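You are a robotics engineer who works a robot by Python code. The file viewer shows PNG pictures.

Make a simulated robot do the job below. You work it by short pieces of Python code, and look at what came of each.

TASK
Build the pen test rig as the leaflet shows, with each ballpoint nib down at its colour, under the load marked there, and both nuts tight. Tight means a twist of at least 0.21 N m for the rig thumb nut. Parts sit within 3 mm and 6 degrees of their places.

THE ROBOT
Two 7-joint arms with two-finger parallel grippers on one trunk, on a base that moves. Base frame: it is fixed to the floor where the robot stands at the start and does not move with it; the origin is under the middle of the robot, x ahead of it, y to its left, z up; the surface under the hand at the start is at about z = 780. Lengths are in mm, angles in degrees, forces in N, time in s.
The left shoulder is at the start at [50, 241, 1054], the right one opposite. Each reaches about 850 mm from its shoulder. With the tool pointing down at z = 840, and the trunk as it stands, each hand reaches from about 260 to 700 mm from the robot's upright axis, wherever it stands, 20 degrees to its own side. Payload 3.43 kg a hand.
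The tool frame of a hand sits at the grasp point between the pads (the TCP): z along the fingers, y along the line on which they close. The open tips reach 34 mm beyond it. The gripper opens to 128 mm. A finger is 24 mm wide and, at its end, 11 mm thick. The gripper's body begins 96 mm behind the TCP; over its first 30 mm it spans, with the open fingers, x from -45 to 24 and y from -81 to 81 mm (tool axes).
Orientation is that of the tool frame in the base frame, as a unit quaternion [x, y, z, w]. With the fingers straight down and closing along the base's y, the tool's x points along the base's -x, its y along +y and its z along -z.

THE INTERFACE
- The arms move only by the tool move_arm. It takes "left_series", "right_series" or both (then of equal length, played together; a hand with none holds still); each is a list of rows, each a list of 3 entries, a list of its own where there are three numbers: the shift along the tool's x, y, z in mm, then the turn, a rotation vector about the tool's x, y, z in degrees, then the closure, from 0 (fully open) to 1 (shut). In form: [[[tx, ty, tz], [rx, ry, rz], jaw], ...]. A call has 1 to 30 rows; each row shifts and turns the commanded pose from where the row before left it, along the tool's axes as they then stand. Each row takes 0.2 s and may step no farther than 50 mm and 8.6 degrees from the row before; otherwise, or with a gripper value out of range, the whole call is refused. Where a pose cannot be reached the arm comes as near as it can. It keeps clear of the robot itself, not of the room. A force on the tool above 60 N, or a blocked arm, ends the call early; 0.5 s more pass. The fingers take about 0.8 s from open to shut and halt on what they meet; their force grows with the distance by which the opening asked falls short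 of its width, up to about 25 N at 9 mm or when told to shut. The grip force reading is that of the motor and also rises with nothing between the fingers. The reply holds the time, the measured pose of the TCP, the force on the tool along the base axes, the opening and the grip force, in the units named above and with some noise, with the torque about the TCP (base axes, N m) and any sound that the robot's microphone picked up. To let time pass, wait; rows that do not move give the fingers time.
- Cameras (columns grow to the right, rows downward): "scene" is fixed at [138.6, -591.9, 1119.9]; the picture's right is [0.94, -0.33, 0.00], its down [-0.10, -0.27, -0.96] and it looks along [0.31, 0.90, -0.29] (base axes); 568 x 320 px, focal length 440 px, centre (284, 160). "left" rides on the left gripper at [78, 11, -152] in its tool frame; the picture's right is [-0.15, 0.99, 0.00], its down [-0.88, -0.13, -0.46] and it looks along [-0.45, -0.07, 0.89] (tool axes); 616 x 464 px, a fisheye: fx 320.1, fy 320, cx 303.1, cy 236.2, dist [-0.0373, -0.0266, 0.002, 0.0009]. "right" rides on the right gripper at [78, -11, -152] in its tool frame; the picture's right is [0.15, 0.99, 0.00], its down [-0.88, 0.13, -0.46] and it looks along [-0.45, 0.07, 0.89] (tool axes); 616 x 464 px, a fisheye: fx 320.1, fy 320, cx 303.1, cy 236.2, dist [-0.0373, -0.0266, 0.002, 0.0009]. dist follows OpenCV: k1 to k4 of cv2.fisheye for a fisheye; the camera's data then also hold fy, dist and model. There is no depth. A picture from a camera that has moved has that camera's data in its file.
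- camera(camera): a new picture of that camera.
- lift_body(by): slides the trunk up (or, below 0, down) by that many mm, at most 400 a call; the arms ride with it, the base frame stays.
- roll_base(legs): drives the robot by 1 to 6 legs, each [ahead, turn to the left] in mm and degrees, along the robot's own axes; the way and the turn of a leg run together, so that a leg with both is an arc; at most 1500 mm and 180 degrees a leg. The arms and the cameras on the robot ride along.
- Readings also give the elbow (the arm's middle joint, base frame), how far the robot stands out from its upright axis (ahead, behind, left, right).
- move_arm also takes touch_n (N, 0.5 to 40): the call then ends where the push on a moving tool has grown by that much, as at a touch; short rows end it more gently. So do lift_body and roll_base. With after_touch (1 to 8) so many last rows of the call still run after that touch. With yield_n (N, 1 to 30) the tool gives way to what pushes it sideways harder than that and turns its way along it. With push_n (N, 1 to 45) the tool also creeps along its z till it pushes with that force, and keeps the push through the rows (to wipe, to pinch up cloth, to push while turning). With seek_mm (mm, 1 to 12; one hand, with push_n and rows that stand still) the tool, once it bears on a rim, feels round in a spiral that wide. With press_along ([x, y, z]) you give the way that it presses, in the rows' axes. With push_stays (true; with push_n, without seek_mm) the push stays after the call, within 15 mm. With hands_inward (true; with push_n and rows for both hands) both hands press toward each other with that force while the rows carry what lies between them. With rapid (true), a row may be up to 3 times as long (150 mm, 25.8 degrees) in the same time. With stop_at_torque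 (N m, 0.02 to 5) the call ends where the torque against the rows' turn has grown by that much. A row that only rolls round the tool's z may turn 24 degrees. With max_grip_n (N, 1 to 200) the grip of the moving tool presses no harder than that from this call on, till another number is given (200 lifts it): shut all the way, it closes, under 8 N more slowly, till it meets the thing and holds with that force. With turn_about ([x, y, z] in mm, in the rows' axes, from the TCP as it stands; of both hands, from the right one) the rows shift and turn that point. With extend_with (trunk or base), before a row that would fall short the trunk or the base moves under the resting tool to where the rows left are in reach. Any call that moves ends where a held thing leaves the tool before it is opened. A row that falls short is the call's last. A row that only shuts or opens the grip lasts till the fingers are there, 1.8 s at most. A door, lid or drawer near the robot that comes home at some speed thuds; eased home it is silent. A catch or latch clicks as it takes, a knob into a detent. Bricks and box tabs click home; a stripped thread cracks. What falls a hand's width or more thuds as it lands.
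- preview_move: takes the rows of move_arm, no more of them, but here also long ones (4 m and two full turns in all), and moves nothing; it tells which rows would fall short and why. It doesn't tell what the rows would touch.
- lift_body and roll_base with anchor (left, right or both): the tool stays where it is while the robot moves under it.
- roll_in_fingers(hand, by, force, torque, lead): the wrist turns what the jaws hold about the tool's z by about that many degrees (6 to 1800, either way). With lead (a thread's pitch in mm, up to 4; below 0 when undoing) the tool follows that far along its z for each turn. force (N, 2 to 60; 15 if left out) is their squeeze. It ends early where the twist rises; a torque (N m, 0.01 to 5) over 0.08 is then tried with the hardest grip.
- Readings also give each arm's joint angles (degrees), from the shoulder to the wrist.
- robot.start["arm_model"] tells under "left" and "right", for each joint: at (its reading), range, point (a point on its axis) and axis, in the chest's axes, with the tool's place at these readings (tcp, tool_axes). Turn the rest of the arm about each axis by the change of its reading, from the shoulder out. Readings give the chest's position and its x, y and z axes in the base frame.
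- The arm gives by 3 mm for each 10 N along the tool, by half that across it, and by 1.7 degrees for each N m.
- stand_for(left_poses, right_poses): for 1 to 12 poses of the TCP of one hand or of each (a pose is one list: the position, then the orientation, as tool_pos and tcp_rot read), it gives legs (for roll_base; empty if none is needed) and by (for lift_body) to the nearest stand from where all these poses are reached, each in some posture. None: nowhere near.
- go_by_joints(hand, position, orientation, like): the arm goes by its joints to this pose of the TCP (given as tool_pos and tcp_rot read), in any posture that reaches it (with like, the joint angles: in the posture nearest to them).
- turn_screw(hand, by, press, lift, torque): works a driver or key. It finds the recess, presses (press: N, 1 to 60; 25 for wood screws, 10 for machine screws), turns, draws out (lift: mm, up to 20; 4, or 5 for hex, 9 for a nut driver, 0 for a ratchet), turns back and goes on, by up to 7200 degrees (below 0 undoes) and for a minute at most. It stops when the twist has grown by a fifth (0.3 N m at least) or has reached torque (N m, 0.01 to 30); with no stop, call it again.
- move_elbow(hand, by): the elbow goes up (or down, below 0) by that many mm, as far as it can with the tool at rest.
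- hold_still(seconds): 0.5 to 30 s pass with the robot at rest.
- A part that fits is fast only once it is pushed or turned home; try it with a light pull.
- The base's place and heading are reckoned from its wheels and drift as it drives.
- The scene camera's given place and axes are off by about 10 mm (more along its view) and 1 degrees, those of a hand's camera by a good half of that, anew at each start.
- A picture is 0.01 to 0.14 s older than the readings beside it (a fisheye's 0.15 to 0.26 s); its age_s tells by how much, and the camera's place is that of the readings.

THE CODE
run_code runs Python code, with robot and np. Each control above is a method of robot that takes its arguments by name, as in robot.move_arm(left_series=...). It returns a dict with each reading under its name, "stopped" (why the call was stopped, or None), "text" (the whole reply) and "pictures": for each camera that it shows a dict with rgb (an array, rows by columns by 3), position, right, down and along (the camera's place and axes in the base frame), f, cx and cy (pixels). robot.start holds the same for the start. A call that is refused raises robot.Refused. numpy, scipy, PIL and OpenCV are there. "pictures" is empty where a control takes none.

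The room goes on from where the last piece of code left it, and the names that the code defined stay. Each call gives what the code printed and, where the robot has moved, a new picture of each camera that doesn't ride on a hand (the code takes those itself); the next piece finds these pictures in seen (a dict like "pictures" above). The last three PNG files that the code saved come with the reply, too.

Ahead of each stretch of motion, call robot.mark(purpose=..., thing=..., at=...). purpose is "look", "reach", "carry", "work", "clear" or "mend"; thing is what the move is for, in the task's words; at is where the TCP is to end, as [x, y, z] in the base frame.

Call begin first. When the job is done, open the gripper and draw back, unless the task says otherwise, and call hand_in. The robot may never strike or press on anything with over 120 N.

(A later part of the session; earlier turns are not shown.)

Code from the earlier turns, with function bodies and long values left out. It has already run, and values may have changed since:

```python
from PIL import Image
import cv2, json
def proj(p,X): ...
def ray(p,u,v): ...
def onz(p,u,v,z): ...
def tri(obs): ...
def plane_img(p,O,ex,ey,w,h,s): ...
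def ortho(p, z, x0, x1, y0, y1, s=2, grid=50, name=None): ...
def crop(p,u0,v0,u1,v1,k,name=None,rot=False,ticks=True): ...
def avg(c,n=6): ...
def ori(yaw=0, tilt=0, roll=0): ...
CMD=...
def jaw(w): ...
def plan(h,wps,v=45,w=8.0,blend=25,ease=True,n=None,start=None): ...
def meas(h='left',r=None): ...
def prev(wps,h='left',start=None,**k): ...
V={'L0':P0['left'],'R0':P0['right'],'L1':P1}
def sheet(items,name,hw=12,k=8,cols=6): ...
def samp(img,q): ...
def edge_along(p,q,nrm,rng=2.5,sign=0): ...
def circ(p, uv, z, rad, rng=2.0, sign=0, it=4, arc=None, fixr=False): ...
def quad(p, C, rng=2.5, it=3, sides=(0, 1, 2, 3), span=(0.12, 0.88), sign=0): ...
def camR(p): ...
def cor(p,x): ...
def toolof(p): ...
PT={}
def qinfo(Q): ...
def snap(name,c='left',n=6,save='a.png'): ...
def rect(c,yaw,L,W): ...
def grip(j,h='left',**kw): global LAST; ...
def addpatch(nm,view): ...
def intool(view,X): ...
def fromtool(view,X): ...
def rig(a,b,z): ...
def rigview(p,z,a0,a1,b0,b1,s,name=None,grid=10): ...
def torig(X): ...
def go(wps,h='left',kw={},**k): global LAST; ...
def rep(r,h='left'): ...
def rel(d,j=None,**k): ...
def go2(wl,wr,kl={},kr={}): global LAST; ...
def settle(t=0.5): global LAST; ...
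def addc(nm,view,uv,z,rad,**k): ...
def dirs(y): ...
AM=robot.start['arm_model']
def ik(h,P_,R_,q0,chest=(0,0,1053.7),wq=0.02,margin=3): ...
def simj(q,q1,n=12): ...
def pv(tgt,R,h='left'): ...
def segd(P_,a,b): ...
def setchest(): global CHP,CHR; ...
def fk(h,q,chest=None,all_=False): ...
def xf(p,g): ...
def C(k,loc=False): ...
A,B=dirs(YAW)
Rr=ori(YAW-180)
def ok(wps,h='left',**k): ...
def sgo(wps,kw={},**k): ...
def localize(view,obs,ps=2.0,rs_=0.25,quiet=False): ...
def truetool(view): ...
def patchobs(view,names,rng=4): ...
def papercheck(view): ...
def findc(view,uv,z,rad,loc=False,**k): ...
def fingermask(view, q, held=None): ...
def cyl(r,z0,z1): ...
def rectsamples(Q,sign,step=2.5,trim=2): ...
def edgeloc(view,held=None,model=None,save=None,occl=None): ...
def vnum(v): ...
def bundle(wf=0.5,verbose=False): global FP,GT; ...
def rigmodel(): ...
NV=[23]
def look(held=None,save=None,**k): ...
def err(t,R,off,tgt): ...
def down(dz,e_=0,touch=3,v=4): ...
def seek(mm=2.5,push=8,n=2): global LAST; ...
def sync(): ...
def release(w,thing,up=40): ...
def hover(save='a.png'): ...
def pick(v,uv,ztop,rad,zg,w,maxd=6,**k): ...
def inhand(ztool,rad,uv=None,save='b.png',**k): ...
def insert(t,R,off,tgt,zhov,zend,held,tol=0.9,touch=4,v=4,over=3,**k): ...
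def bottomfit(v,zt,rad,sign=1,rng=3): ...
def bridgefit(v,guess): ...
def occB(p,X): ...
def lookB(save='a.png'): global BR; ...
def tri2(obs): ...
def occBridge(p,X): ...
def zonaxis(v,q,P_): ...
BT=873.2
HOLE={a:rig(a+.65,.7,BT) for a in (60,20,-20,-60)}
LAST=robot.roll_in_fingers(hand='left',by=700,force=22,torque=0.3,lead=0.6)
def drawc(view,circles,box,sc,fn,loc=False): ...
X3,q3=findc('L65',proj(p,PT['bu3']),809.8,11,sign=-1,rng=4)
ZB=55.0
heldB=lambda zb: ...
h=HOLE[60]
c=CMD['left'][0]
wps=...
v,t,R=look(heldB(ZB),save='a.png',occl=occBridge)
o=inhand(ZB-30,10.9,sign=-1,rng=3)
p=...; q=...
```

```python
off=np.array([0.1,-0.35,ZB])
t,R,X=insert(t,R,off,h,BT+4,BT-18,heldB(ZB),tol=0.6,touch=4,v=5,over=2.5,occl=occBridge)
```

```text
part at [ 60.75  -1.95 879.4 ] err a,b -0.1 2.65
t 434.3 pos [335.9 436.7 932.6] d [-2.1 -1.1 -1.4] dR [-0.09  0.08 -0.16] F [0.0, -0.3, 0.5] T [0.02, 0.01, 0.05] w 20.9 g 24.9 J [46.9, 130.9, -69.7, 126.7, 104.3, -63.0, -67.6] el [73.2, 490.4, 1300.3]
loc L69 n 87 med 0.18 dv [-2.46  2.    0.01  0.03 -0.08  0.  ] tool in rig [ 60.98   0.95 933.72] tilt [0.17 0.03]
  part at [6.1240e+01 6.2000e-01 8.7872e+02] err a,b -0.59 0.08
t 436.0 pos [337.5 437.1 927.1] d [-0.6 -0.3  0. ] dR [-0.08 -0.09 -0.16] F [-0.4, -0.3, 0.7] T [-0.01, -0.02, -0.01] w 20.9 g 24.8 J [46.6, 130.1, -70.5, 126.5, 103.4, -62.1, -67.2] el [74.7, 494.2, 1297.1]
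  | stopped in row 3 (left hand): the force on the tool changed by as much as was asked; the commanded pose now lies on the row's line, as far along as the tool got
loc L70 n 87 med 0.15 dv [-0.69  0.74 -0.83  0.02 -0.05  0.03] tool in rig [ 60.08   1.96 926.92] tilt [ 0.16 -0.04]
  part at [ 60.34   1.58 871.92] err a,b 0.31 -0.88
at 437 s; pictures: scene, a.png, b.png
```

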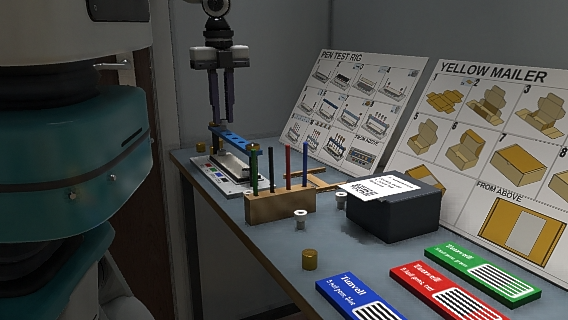

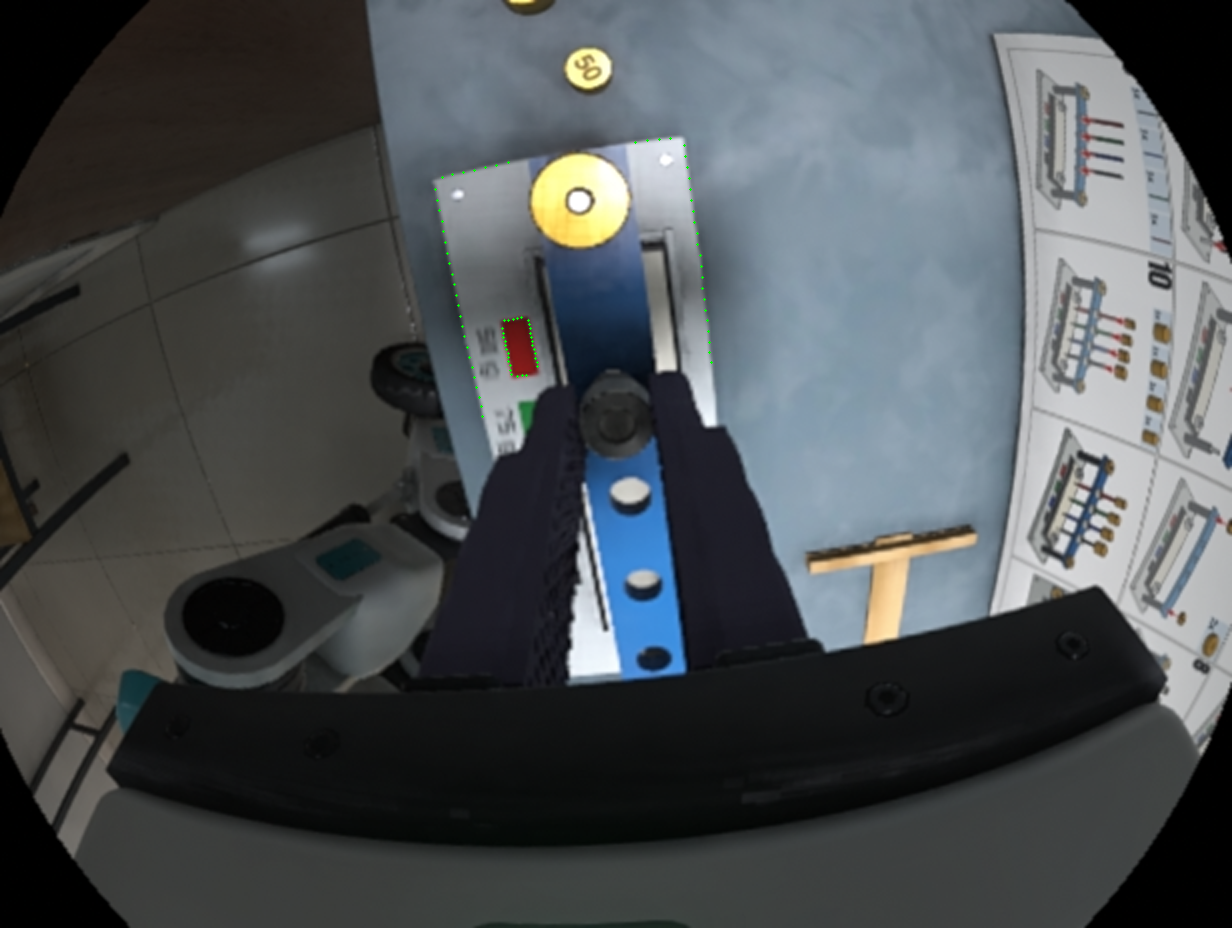

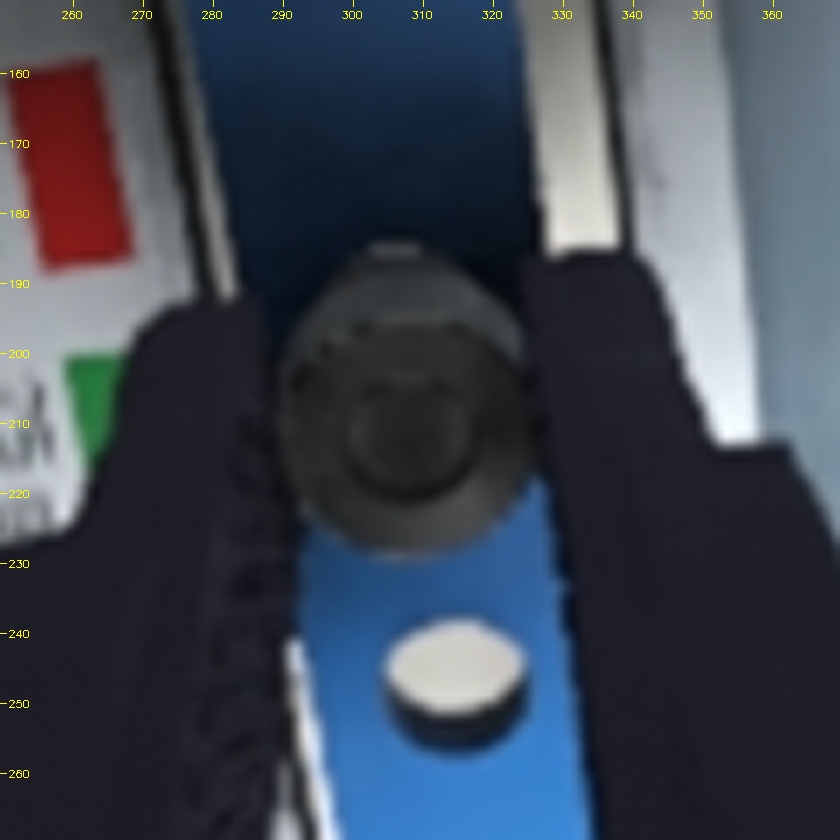

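```python
seek(2,6)
v,t,R=look(heldB(ZB),save='a.png',occl=occBridge); e_,X=err(t,R,off,h); crop(V[v],250,150,370,270,7,'b.png')
```

```text
t 455.0 pos [337.4 436.6 910.1] d [-1.2 -1.3 -1.8] dR [ 0.26 -0.23  0.97] F [1.4, 3.1, 5.5] T [0.01, -0.06, -0.02] w 20.9 g 24.3 J [44.7, 129.1, -72.5, 127.0, 101.0, -58.3, -64.6] el [82.7, 492.5, 1299.6]
  | the left tool went since the first touch: [-1.0, -0.3, 0.0]
loc L71 n 84 med 0.15 dv [-2.57  1.2  -0.45  0.02 -0.05 -0.  ] tool in rig [5.9530e+01 3.2000e-01 9.0999e+02] tilt [0.24 0.43]
  part at [5.9850e+01 3.8000e-01 8.5499e+02] err a,b 0.8 0.32
at 456 s; pictures: scene, a.png, b.png
```

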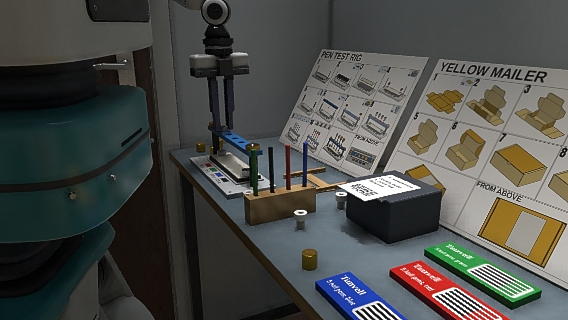

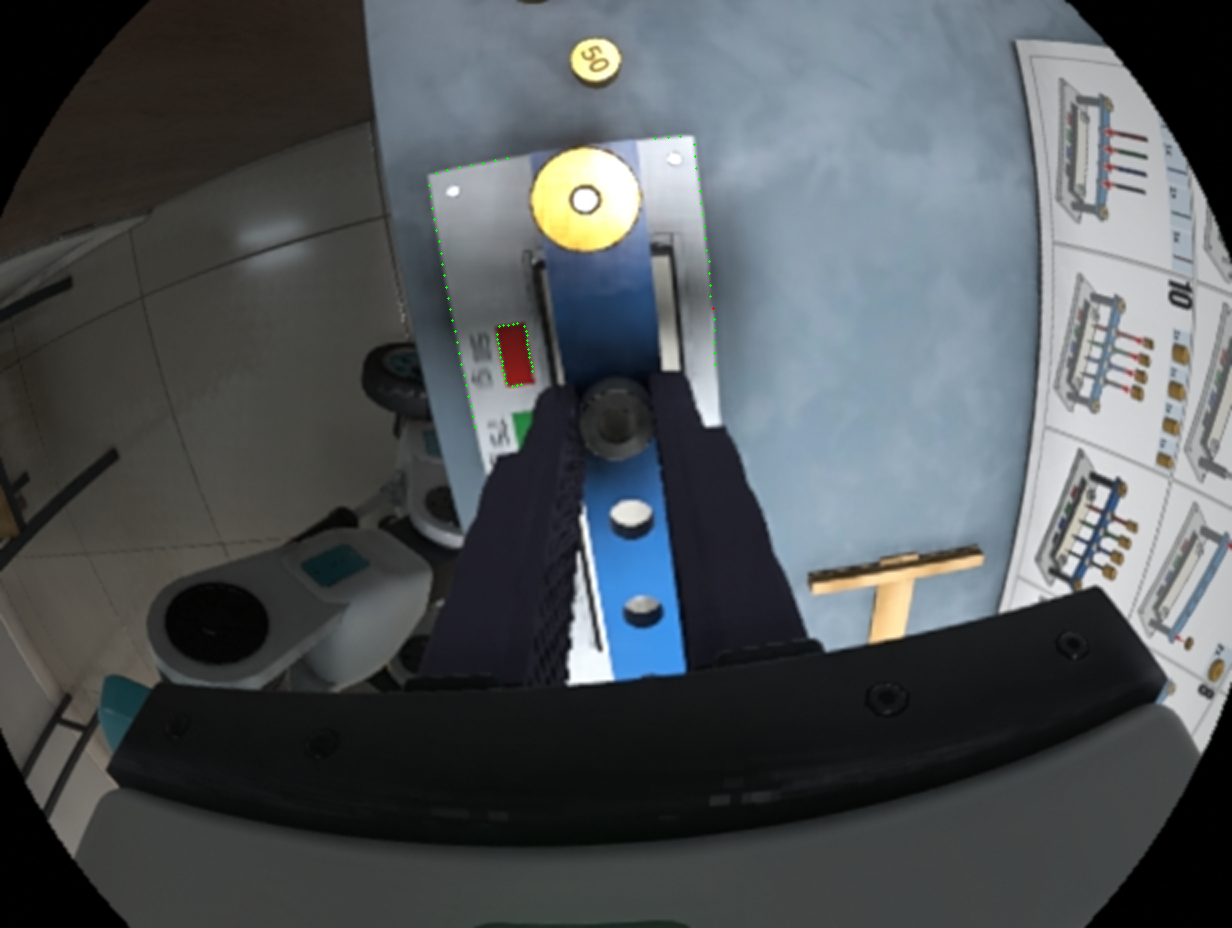

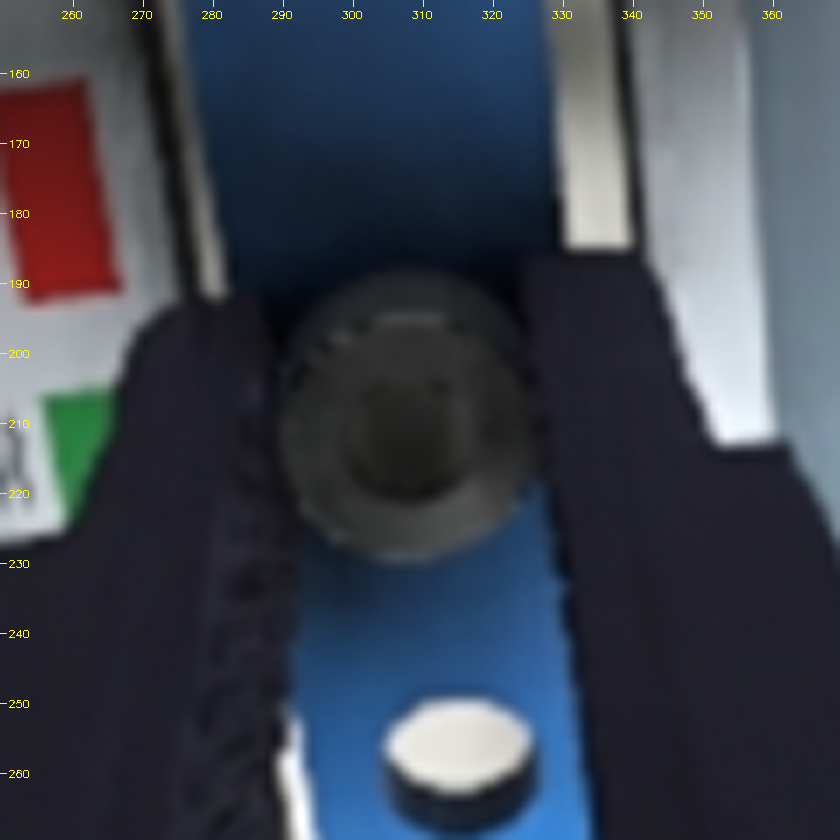

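```python
release(36,"bushing",25)
b=PT['bu1']; c=CMD['left'][0]
wps=[(c+[0,0,24],None,None),(np.r_[b[:2]+[4,22],932],Rr,jaw(40)),(np.r_[b[:2],862],Rr,jaw(40))]
print(ok(wps,v=42,blend=22))
```

```text
t 456.7 pos [337.2 436.5 910.2] d [-1.4 -1.4 -1.7] dR [ 0.18 -0.31  0.97] F [0.6, 0.6, 0.3] T [0.01, -0.04, 0.02] w 35.6 g 0.1 J [44.7, 129.1, -72.6, 127.1, 101.0, -58.3, -64.4] el [82.7, 492.5, 1299.6]
left hand would fall short: row 5, 6, 7, 8 (row 5: joint 4 at its end (1 is at the shoulder); short by 16.0 mm and 0.0 degrees; the last pose is in reach with the trunk moved by 50.0 mm; with extend_with the robot looks for a place from which the rows are in reach)
False
at 457 s; pictures: scene
```

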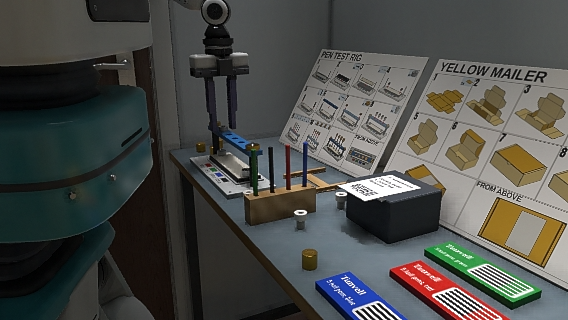

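```python
print(LAST['trunk travel left (down, up)'], LAST['chest position'], LAST['robot x, y, heading'], LAST['stands out'])
for z in (862,850,836):
    wps=[(c+[0,0,24],None,None),(np.r_[372,215,932],Rr,jaw(40)),(np.r_[360,190,z+5],Rr,jaw(40)),(np.r_[b[:2],z],Rr,jaw(40))]
    print(z,ok(wps,v=42,blend=22))
```

```text
[-337.0, 64.0] [0.1, 0.5, 1166.3] [-2.8, -2.9, -17.8] [469.0, 280.0, 614.0, 522.0]
left hand would fall short: row 10 (row 10: joint 4 at its end (1 is at the shoulder); short by 11.0 mm and 0.0 degrees; the last pose is in reach with the trunk moved by 50.0 mm; with extend_with the robot looks for a place from which the rows are in reach)
862 False
left hand would fall short: row 11 (row 11: joint 4 at its end (1 is at the shoulder); short by 5.0 mm and 0.0 degrees; the last pose is in reach with the trunk moved by 50.0 mm; with extend_with the robot looks for a place from which the rows are in reach)
850 False
836 True
at 457 s; pictures: scene
```

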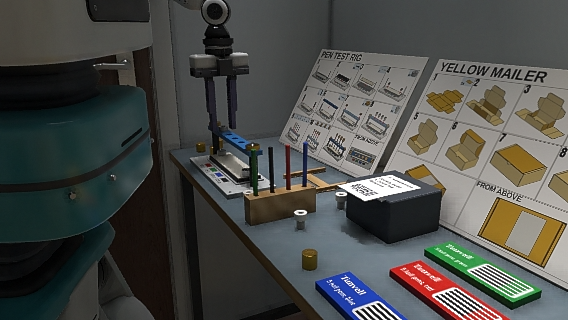

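```python
for k in ('pg','pk','pr','pb'):
    b_=PT[k]
    wps=[(c+[0,0,24],None,None),(np.r_[390,250,975],Rr,None),(np.r_[b_[:2],975],Rr,None),(np.r_[b_[:2],930],Rr,None),(np.r_[b_[:2],1000],Rr,None),(np.r_[b_[:2],1050],Rr,None)]
    print(k,ok(wps,v=45,blend=0,ease=False))
for a in (-60,60):
    wps=[(c+[0,0,24],None,None),(rig(a,0,960),Rr,None),(rig(a,0,1000),Rr,None),(rig(a,0,1060),Rr,None)]
    print(a,ok(wps,v=45,blend=0,ease=False))
q=np.array(LAST['left_joint angles']); P_,R_,pts,axs=fk('left',q,all_=True); print(P_.round(),pts.round())
print(AM['left']['range'])
```

```text
left hand would fall short: row 10 (row 10: joint 4 at its end (1 is at the shoulder); short by 30.0 mm and 0.0 degrees; another posture of the arm reaches the last pose; with extend_with the robot looks for a place from which the rows are in reach)
pg False
pk True
pr True
pb True
-60 True
60 True
[336. 435. 911.] [[ 101.  152. 1168.]
 [ 121.  213. 1168.]
 [ 104.  295. 1209.]
 [  82.  491. 1300.]
 [ 168.  485. 1253.]
 [ 334.  434. 1147.]
 [ 335.  434. 1092.]]
[[-66.0, 170.0], [-23.0, 147.0], [-147.0, 147.0], [2.0, 144.0], [-164.0, 164.0], [-115.0, 115.0], [-172.0, 172.0]]
at 457 s; pictures: scene
```

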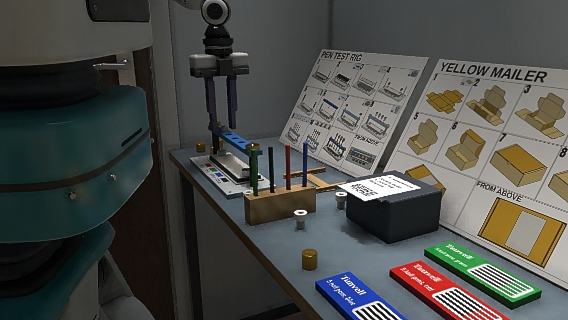

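```python
robot.mark(purpose="clear",thing="bushing",at=list(c+[0,0,27]))
go([(c+[0,0,27],Rr,jaw(40))],v=15)
v0,t0,R0=look(None,occl=occBridge); print((t0-toolof(V[v0])[0]).round(2))
robot.mark(purpose="reach",thing="bushing",at=[b[0],b[1],835])
LAST=robot.roll_base(legs=[[-55,0]]); sync(); rep(LAST); print(LAST['robot x, y, heading'],LAST['chest position'])
v,t,R=look(None,save='a.png',occl=occBridge); print((t-toolof(V[v])[0]).round(2))
```

```text
t 457.8 pos [335.9 435.  934.8] d [-2.7 -2.9 -4.1] dR [-0.23 -0.26 -0.25] F [-0.5, 0.0, -0.5] T [0.02, 0.01, -0.01] w 39.8 g 0.0 J [46.1, 131.7, -69.3, 127.2, 105.2, -62.2, -68.2] el [69.2, 488.0, 1304.5]
loc L72 n 130 med 0.17 dv [-1.88  1.61 -0.23  0.03 -0.02 -0.08] tool in rig [ 58.96  -1.22 935.13] tilt [-0.14  0.22]
[-1.97 -1.2   0.9 ]
t 459.7 pos [283.9 451.8 934.6] d [0. 0. 0.] dR [0. 0. 0.] F [0.8, 0.3, 0.5] T [-0.04, 0.03, 0.01] w 39.8 g 0.1 J [46.1, 131.7, -69.3, 127.1, 105.2, -62.2, -68.2] el [19.3, 505.8, 1303.1]
[-49.6, 16.8, -18.1] [-50.2, 15.2, 1165.4]
loc L73 n 233 med 0.17 dv [-1.3   2.02  0.77  0.04  0.11  0.08] tool in rig [ 81.55 -50.   934.93] tilt [-0.15  0.37]
[-1.04 -2.01  0.19]
at 460 s; pictures: scene, a.png
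```

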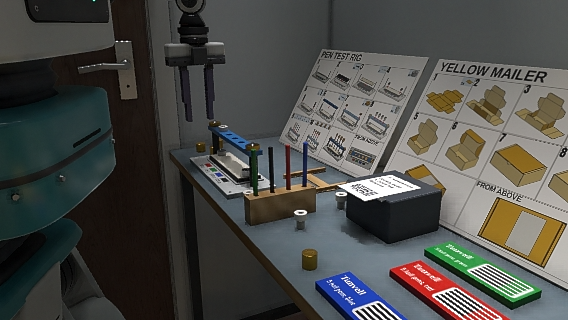

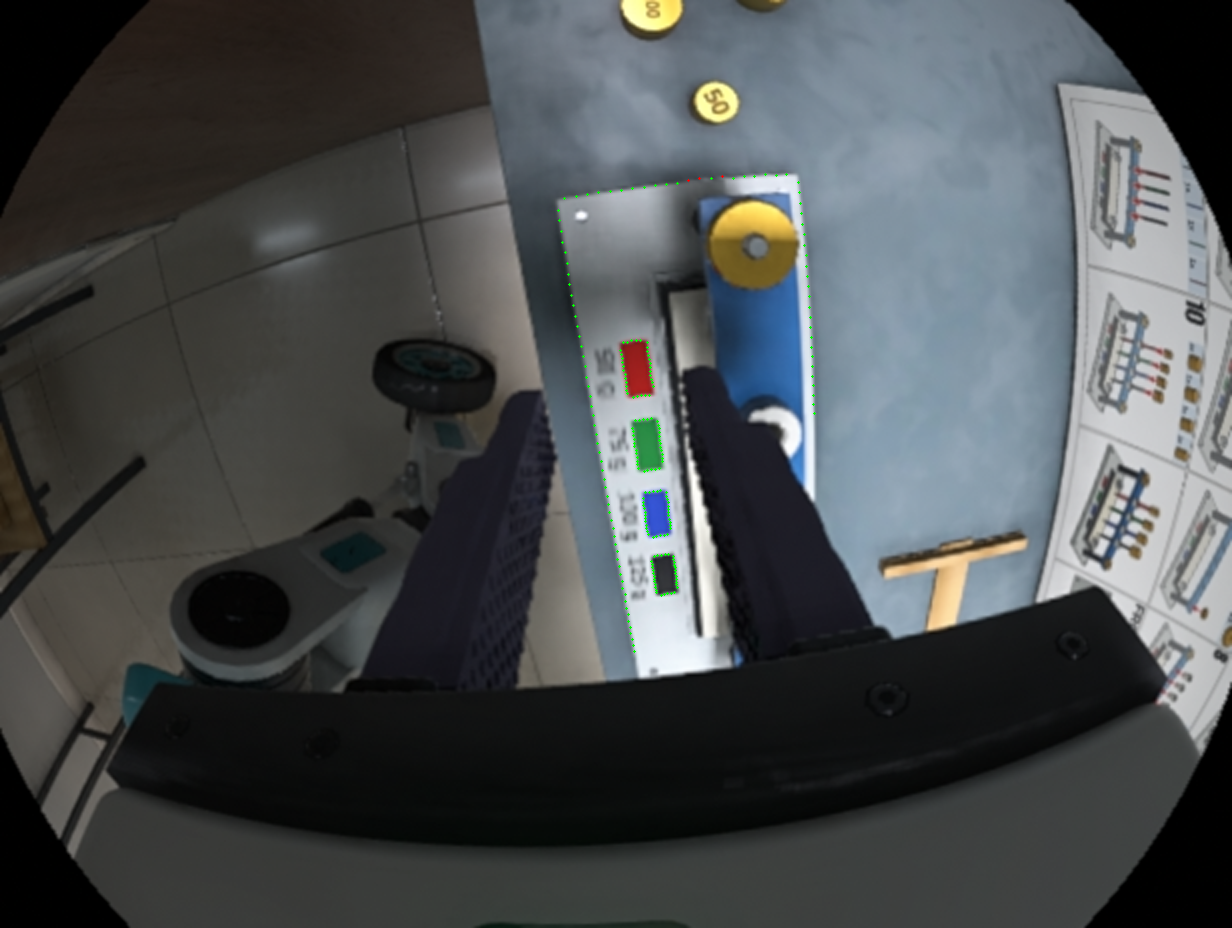

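```python
CHP=np.array(LAST['chest position'],float); 
b=PT['bu1']
robot.mark(purpose="reach",thing="bushing",at=[b[0],b[1],835])
wps=[(np.r_[b[:2]+[-2,18],932],Rr,jaw(40)),(np.r_[b[:2],862],Rr,jaw(40))]
sgo(wps,v=42,blend=25)
v=hover(); X,q=findc(v,proj(C(v),b),b[2],11,sign=-1,rng=5)
drawc(v,[(X,10.9)],(270,160,350,240),10,'b.png')
```

```text
t 462.6 pos [327.6 179.8 861.6] d [-0.1 -0.5 -0.4] dR [ 0.    0.   -0.09] F [-0.1, 0.4, -0.4] T [0.05, 0.01, -0.02] w 39.8 g 0.0 J [33.1, 64.9, -42.7, 134.9, 70.3, -99.9, -6.0] el [242.4, 465.5, 1052.5]
L74 [329.2 180.4 860.5]
circle [308.3 197.4] r 10.74 e 0.29 [329.32 180.78 810.19] tool [ 0.27  0.12 50.29]
at 463 s; pictures: scene, a.png, b.png
```

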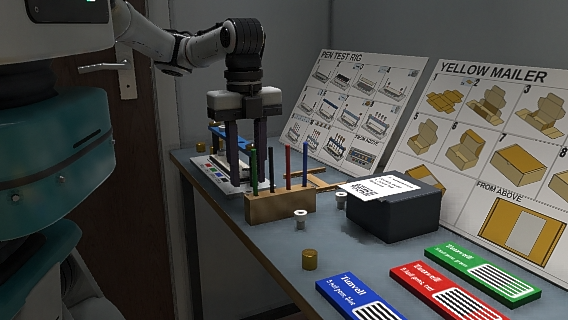

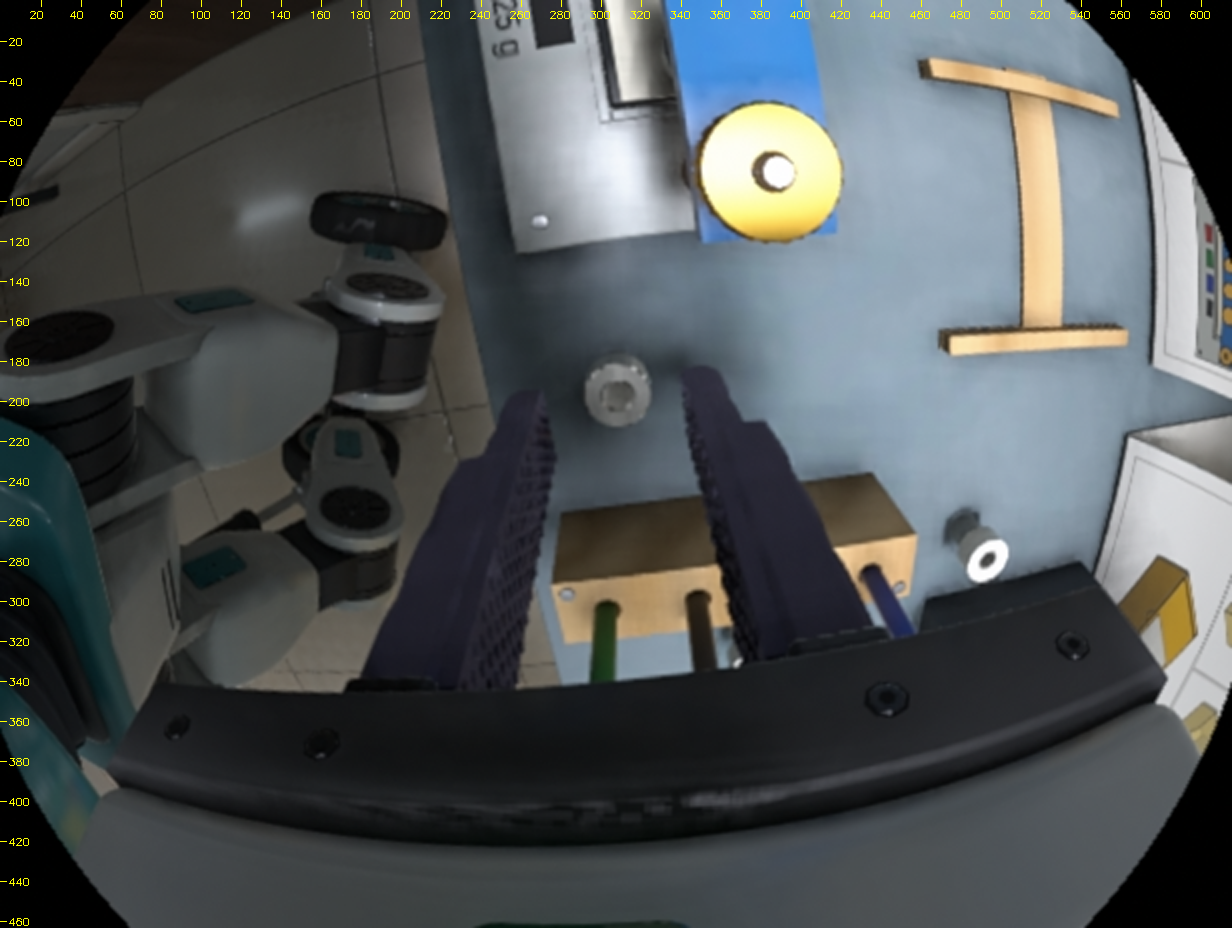

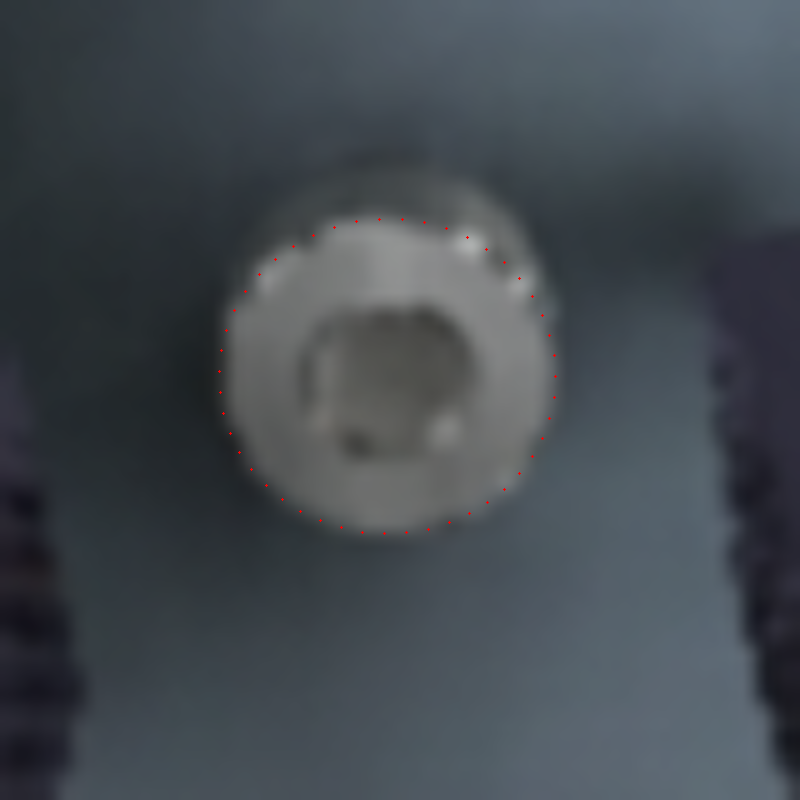

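```python
def bushoff(zt):
    v='L%d'%NV[0]; NV[0]+=1; p=snap(v,save=None); t,R=toolof(V[v]); X=t+R.apply([0,0,zt]); a0=np.degrees(np.arctan2(*R.apply([-1,0,0])[[1,0]]))
    q_,r_,e_=circ(p,proj(p,X),X[2],10.85,sign=0,arc=(a0-60,a0+61),fixr=True,rng=3); o=R.inv().apply(onz(p,*q_,X[2])-t)
    print(v,'rear arc',o.round(2),round(e_,2),q_.round(1)); drawc(v,[(t+R.apply(o),10.85),(t+R.apply(o),5)],(270,170,350,250),10,'b.png'); return o
robot.mark(purpose="reach",thing="bushing",at=[329.3,180.8,835])
pick(v,q,810.1,11,836.0,32,sign=-1,rng=3)
zg=toolof(robot.camera(camera='left')['pictures']['left'])[0][2] if False else meas()[0][2]
ZB=zg-780.7; print(ZB)
h=rig(20.5,.6,BT); c=CMD['left'][0]
robot.mark(purpose="carry",thing="bushing",at=[h[0],h[1],BT+ZB-18])
wps=[(c+[0,0,45],None),(np.r_[c[:2]+[2,14],952],None),(rig(-80,-4,957),None),(rig(0,1,950),None),(np.r_[(h+1.2*B)[:2],BT+ZB+8],None)]
sgo(wps,v=42,blend=30)
v,t,R=look(heldB(ZB),save='a.png',occl=occBridge)
o=bushoff(ZB-30)
e_,X=err(t,R,np.r_[o[:2],ZB],h)
```

```text
circle [308.3 197.4] r 10.75 e 0.31 [329.33 180.76 810.1 ] tool [ 0.25  0.13 50.38]
offset [0.2 0.3 0. ]
t 464.2 pos [328.2 181.8 835.6] d [ 0.4  1.2 -0.4] dR [-0.09  0.08 -0.09] F [0.0, -0.4, -0.5] T [0.04, -0.01, -0.01] w 32.5 g 0.1 J [29.9, 64.9, -44.7, 133.4, 66.1, -96.2, -7.3] el [236.7, 464.5, 1046.8]
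t 464.9 pos [328.2 182.  835.5] d [ 0.4  1.4 -0.5] dR [-0.09  0.08 -0.09] F [0.4, -0.2, 0.4] T [-0.04, -0.03, 0.01] w 20.5 g 24.7 J [29.9, 64.9, -44.7, 133.4, 66.1, -96.2, -7.3] el [236.7, 464.5, 1046.8]
54.799999999999955
t 467.3 pos [340.7 400.7 933.7] d [-0.8  2.8 -2.3] dR [-0.09  0.08  0.07] F [0.0, -0.3, 0.5] T [-0.02, 0.02, 0.03] w 20.4 g 24.9 J [41.0, 117.6, -55.6, 124.5, 101.5, -69.6, -53.5] el [85.6, 524.6, 1271.2]
loc L75 n 135 med 0.11 dv [-0.62  0.9   0.62 -0.03 -0.01 -0.03] tool in rig [2.3820e+01 7.7000e-01 9.3446e+02] tilt [ 0.04 -0.07]
L76 rear arc [-0.61 -0.04 24.8 ] 0.2 [308.3 214.1]
  part at [2.3260e+01 6.6000e-01 8.7966e+02] err a,b -2.76 -0.06
at 468 s; pictures: scene, a.png, b.png
```

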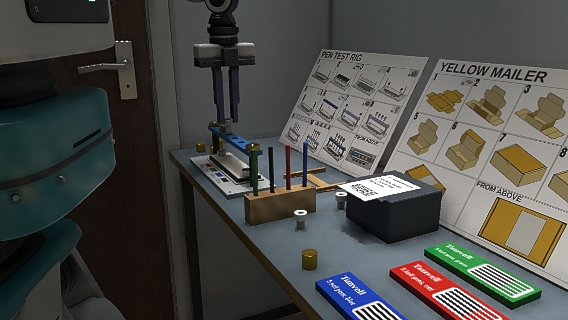

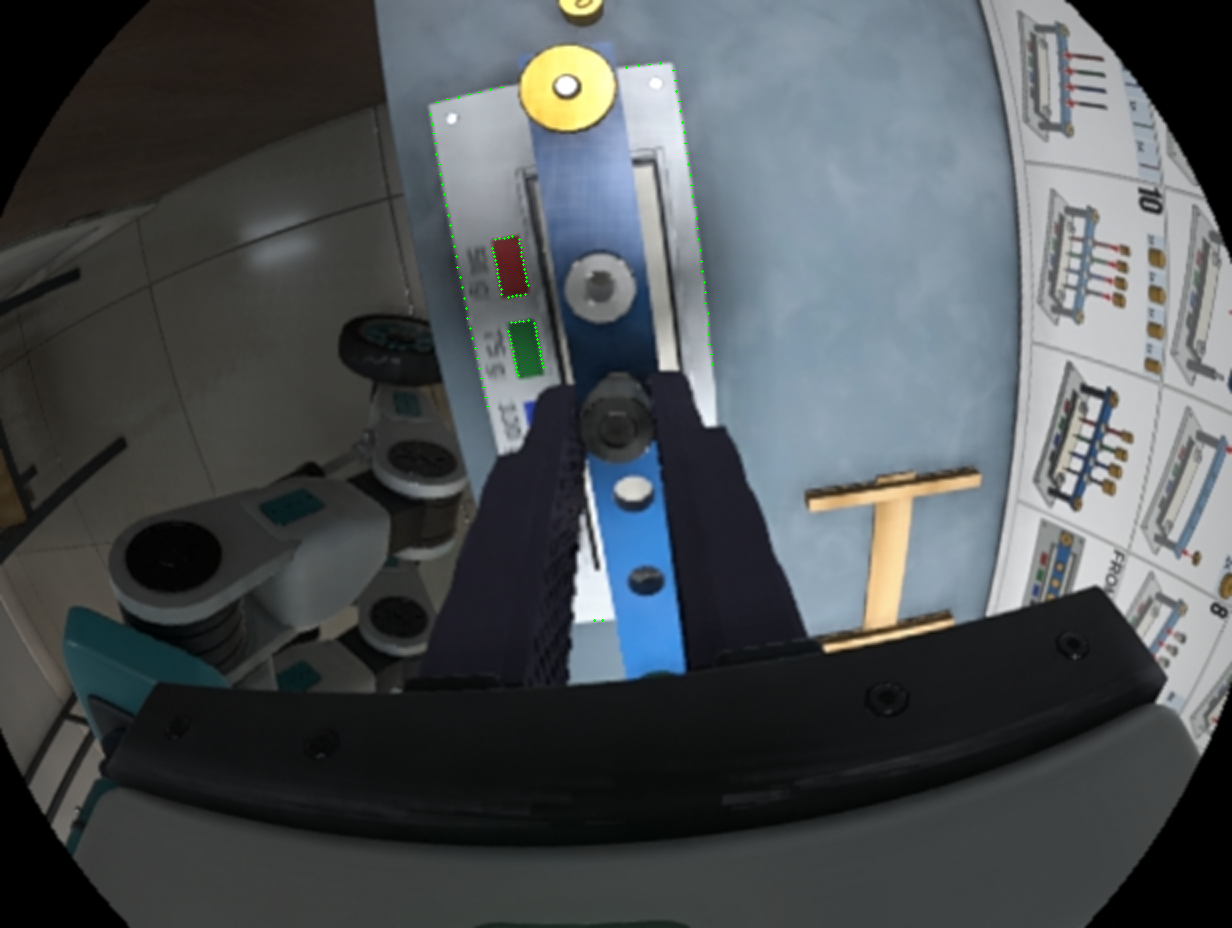

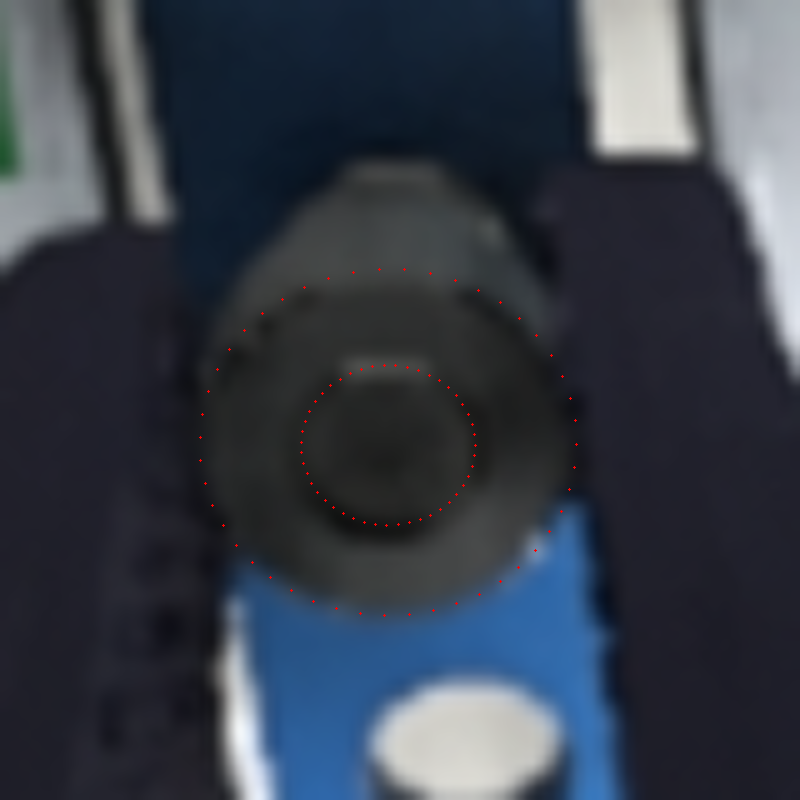

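```python
off=np.array([-0.7,-0.15,ZB])
p=C(v,True); Xb,_=findc(v,proj(p,rig(60.3,.5,BT+12)),BT+12,10.85,loc=True,sign=-1); print(torig(Xb))
Xh,_=findc(v,proj(p,HOLE[-20]),BT,7.5,loc=True); print(torig(Xh))
t,R,X=insert(t,R,off,h,BT+4,BT-18,heldB(ZB),tol=0.6,touch=6,v=5,over=2.5,occl=occBridge)
```

```text
circle [299.5 143.8] r 10.8 e 0.19 [335.31 437.   885.2 ] tool [36.22 -0.11 49.41]
[6.010e+01 5.600e-01 8.852e+02]
circle [316.5 246.8] r 7.6 e 0.21 [345.57 358.67 873.2 ] tool [-42.81   0.16  61.31]
[-18.89   0.9  873.2 ]
  part at [2.3160e+01 5.5000e-01 8.7966e+02] err a,b -2.66 0.05
t 468.8 pos [340.7 396.3 932.9] d [-1.2  1.1 -0.6] dR [0.08 0.09 0.07] F [-0.5, 0.6, 0.7] T [-0.03, -0.01, 0.0] w 20.4 g 25.5 J [40.8, 117.2, -55.2, 125.1, 101.1, -69.7, -52.4] el [87.4, 521.4, 1269.4]
loc L77 n 140 med 0.12 dv [-0.99  0.47  0.77  0.02 -0.06  0.  ] tool in rig [ 1.9590e+01 -3.4000e-01  9.3336e+02] tilt [ 0.09 -0.01]
  part at [ 1.8970e+01 -5.0000e-01  8.7856e+02] err a,b 1.53 1.1
t 470.5 pos [341.9 397.1 926.7] d [-0.7  0.6  0. ] dR [ 0.16  0.01 -0.09] F [-0.6, 0.3, 0.3] T [0.0, -0.01, 0.02] w 20.4 g 24.9 J [40.3, 116.5, -55.7, 124.6, 100.4, -69.1, -52.3] el [90.9, 524.7, 1267.4]
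  | stopped in row 3 (left hand): the force on the tool changed by as much as was asked; the commanded pose now lies on the row's line, as far along as the tool got
loc L78 n 136 med 0.13 dv [-1.56  1.82 -0.46 -0.03 -0.03  0.  ] tool in rig [ 19.8    1.88 928.17] tilt [ 0.1  -0.05]
  part at [ 19.19   1.67 873.37] err a,b 1.31 -1.07
at 471 s; pictures: scene, a.png, b.png
```

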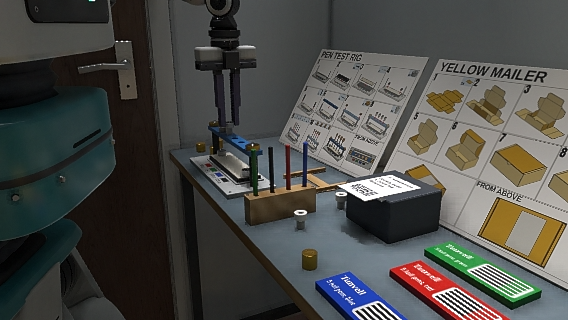

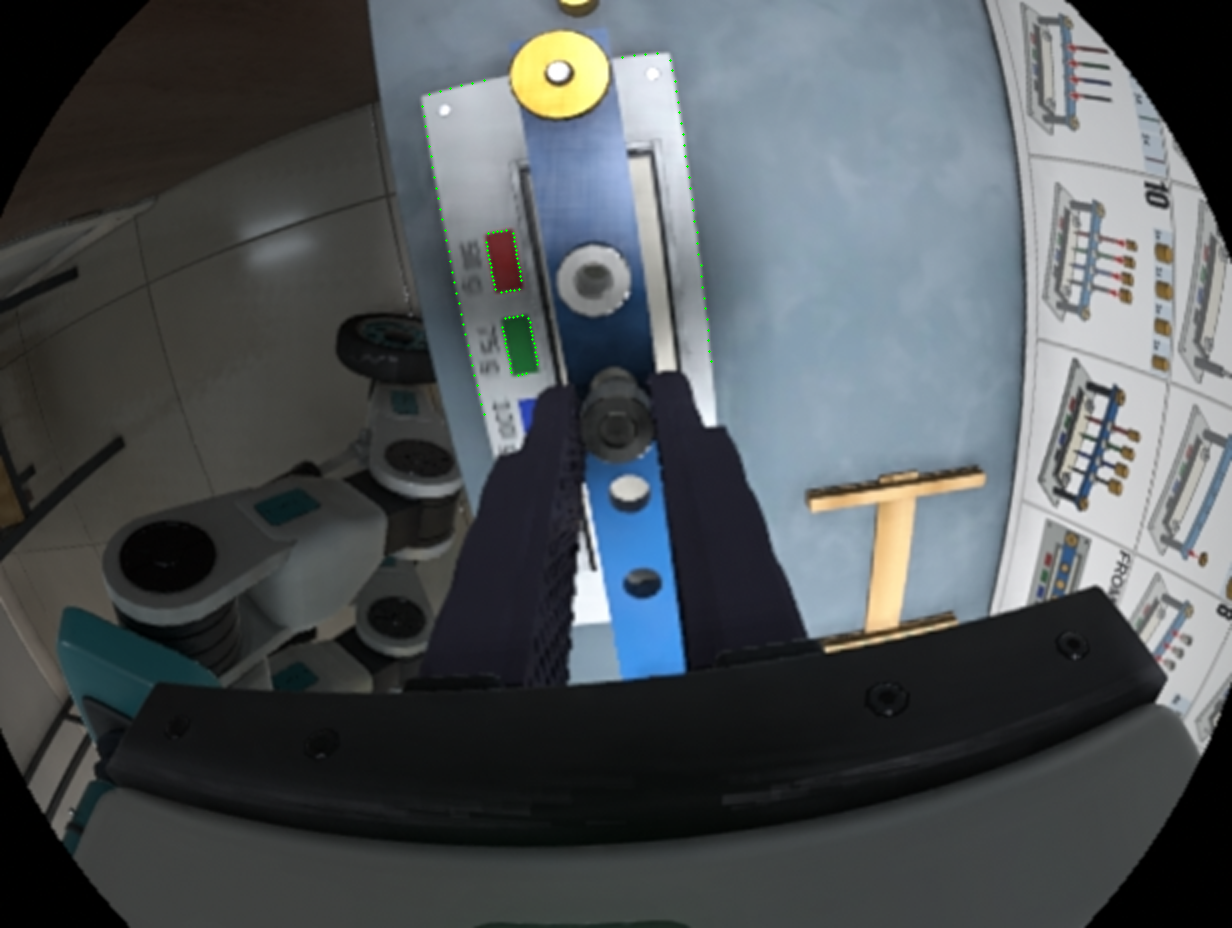

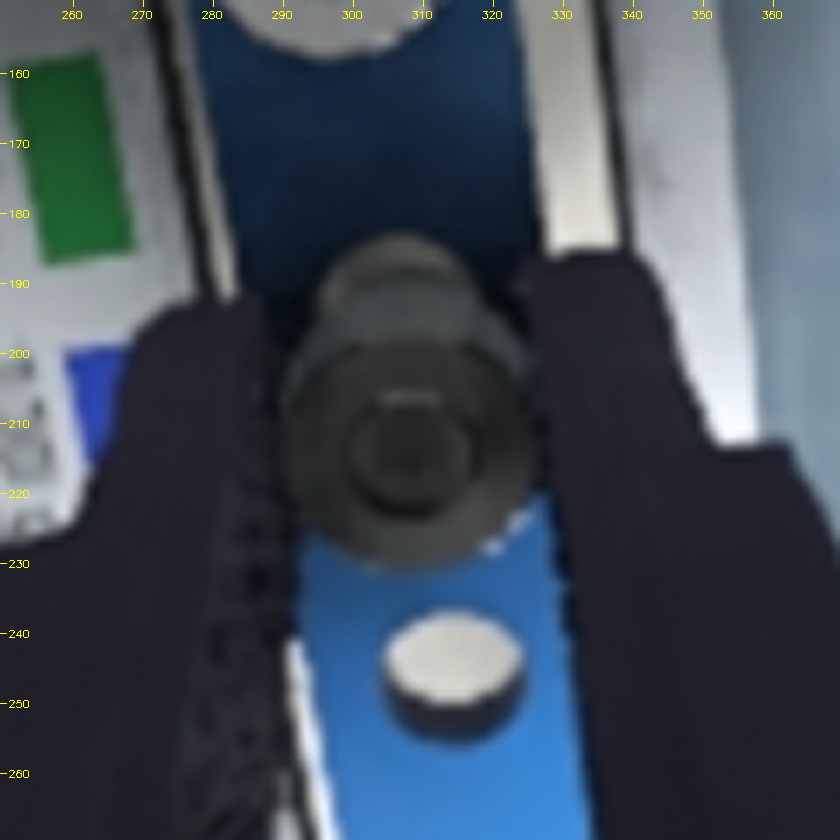

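```python
def nudge(t,R,off,tgt,zend,held,touch=8,v=4,over=2.5,gain=1.0,**k):
    e_,X=err(t,R,off,tgt); c=CMD['left'][0]+e_*gain; dz=X[2]-zend+over
    go([(c-[0,0,.3],None)],n=2,ease=False)
    go([(c-[0,0,2],None),(c-[0,0,dz],None)],v=v,blend=0,ease=False,kw=dict(touch_n=touch))
    vv,t,R=look(held,save='a.png',**k); e_,X=err(t,R,off,tgt); crop(V[vv],250,150,370,270,7,'b.png'); return t,R,X
t,R,X=nudge(t,R,off,h,BT-18,heldB(ZB),occl=occBridge)
```

```text
part at [ 19.19   1.67 873.37] err a,b 1.31 -1.07
t 471.6 pos [342.3 398.6 927.8] d [1.  1.  1.4] dR [ 0.    0.   -0.09] F [-0.1, 0.5, -0.4] T [-0.01, 0.01, 0.03] w 20.4 g 25.0 J [40.4, 116.8, -55.9, 124.6, 100.5, -69.0, -52.6] el [88.5, 522.7, 1269.9]
t 473.1 pos [340.9 397.8 908.5] d [-0.4  0.2  2.5] dR [ 0.17 -0.15 -0.  ] F [-0.4, 0.4, 6.5] T [0.0, 0.03, 0.04] w 20.5 g 25.3 J [39.2, 115.6, -58.2, 124.6, 98.0, -66.1, -51.6] el [93.7, 526.2, 1263.3]
loc L79 n 128 med 0.12 dv [-1.06  2.47  0.2  -0.   -0.04  0.01] tool in rig [2.1060e+01 2.8000e-01 9.1018e+02] tilt [0.21 0.11]
  part at [2.0570e+01 2.3000e-01 8.5537e+02] err a,b -0.07 0.37
at 474 s; pictures: scene, a.png, b.png
```

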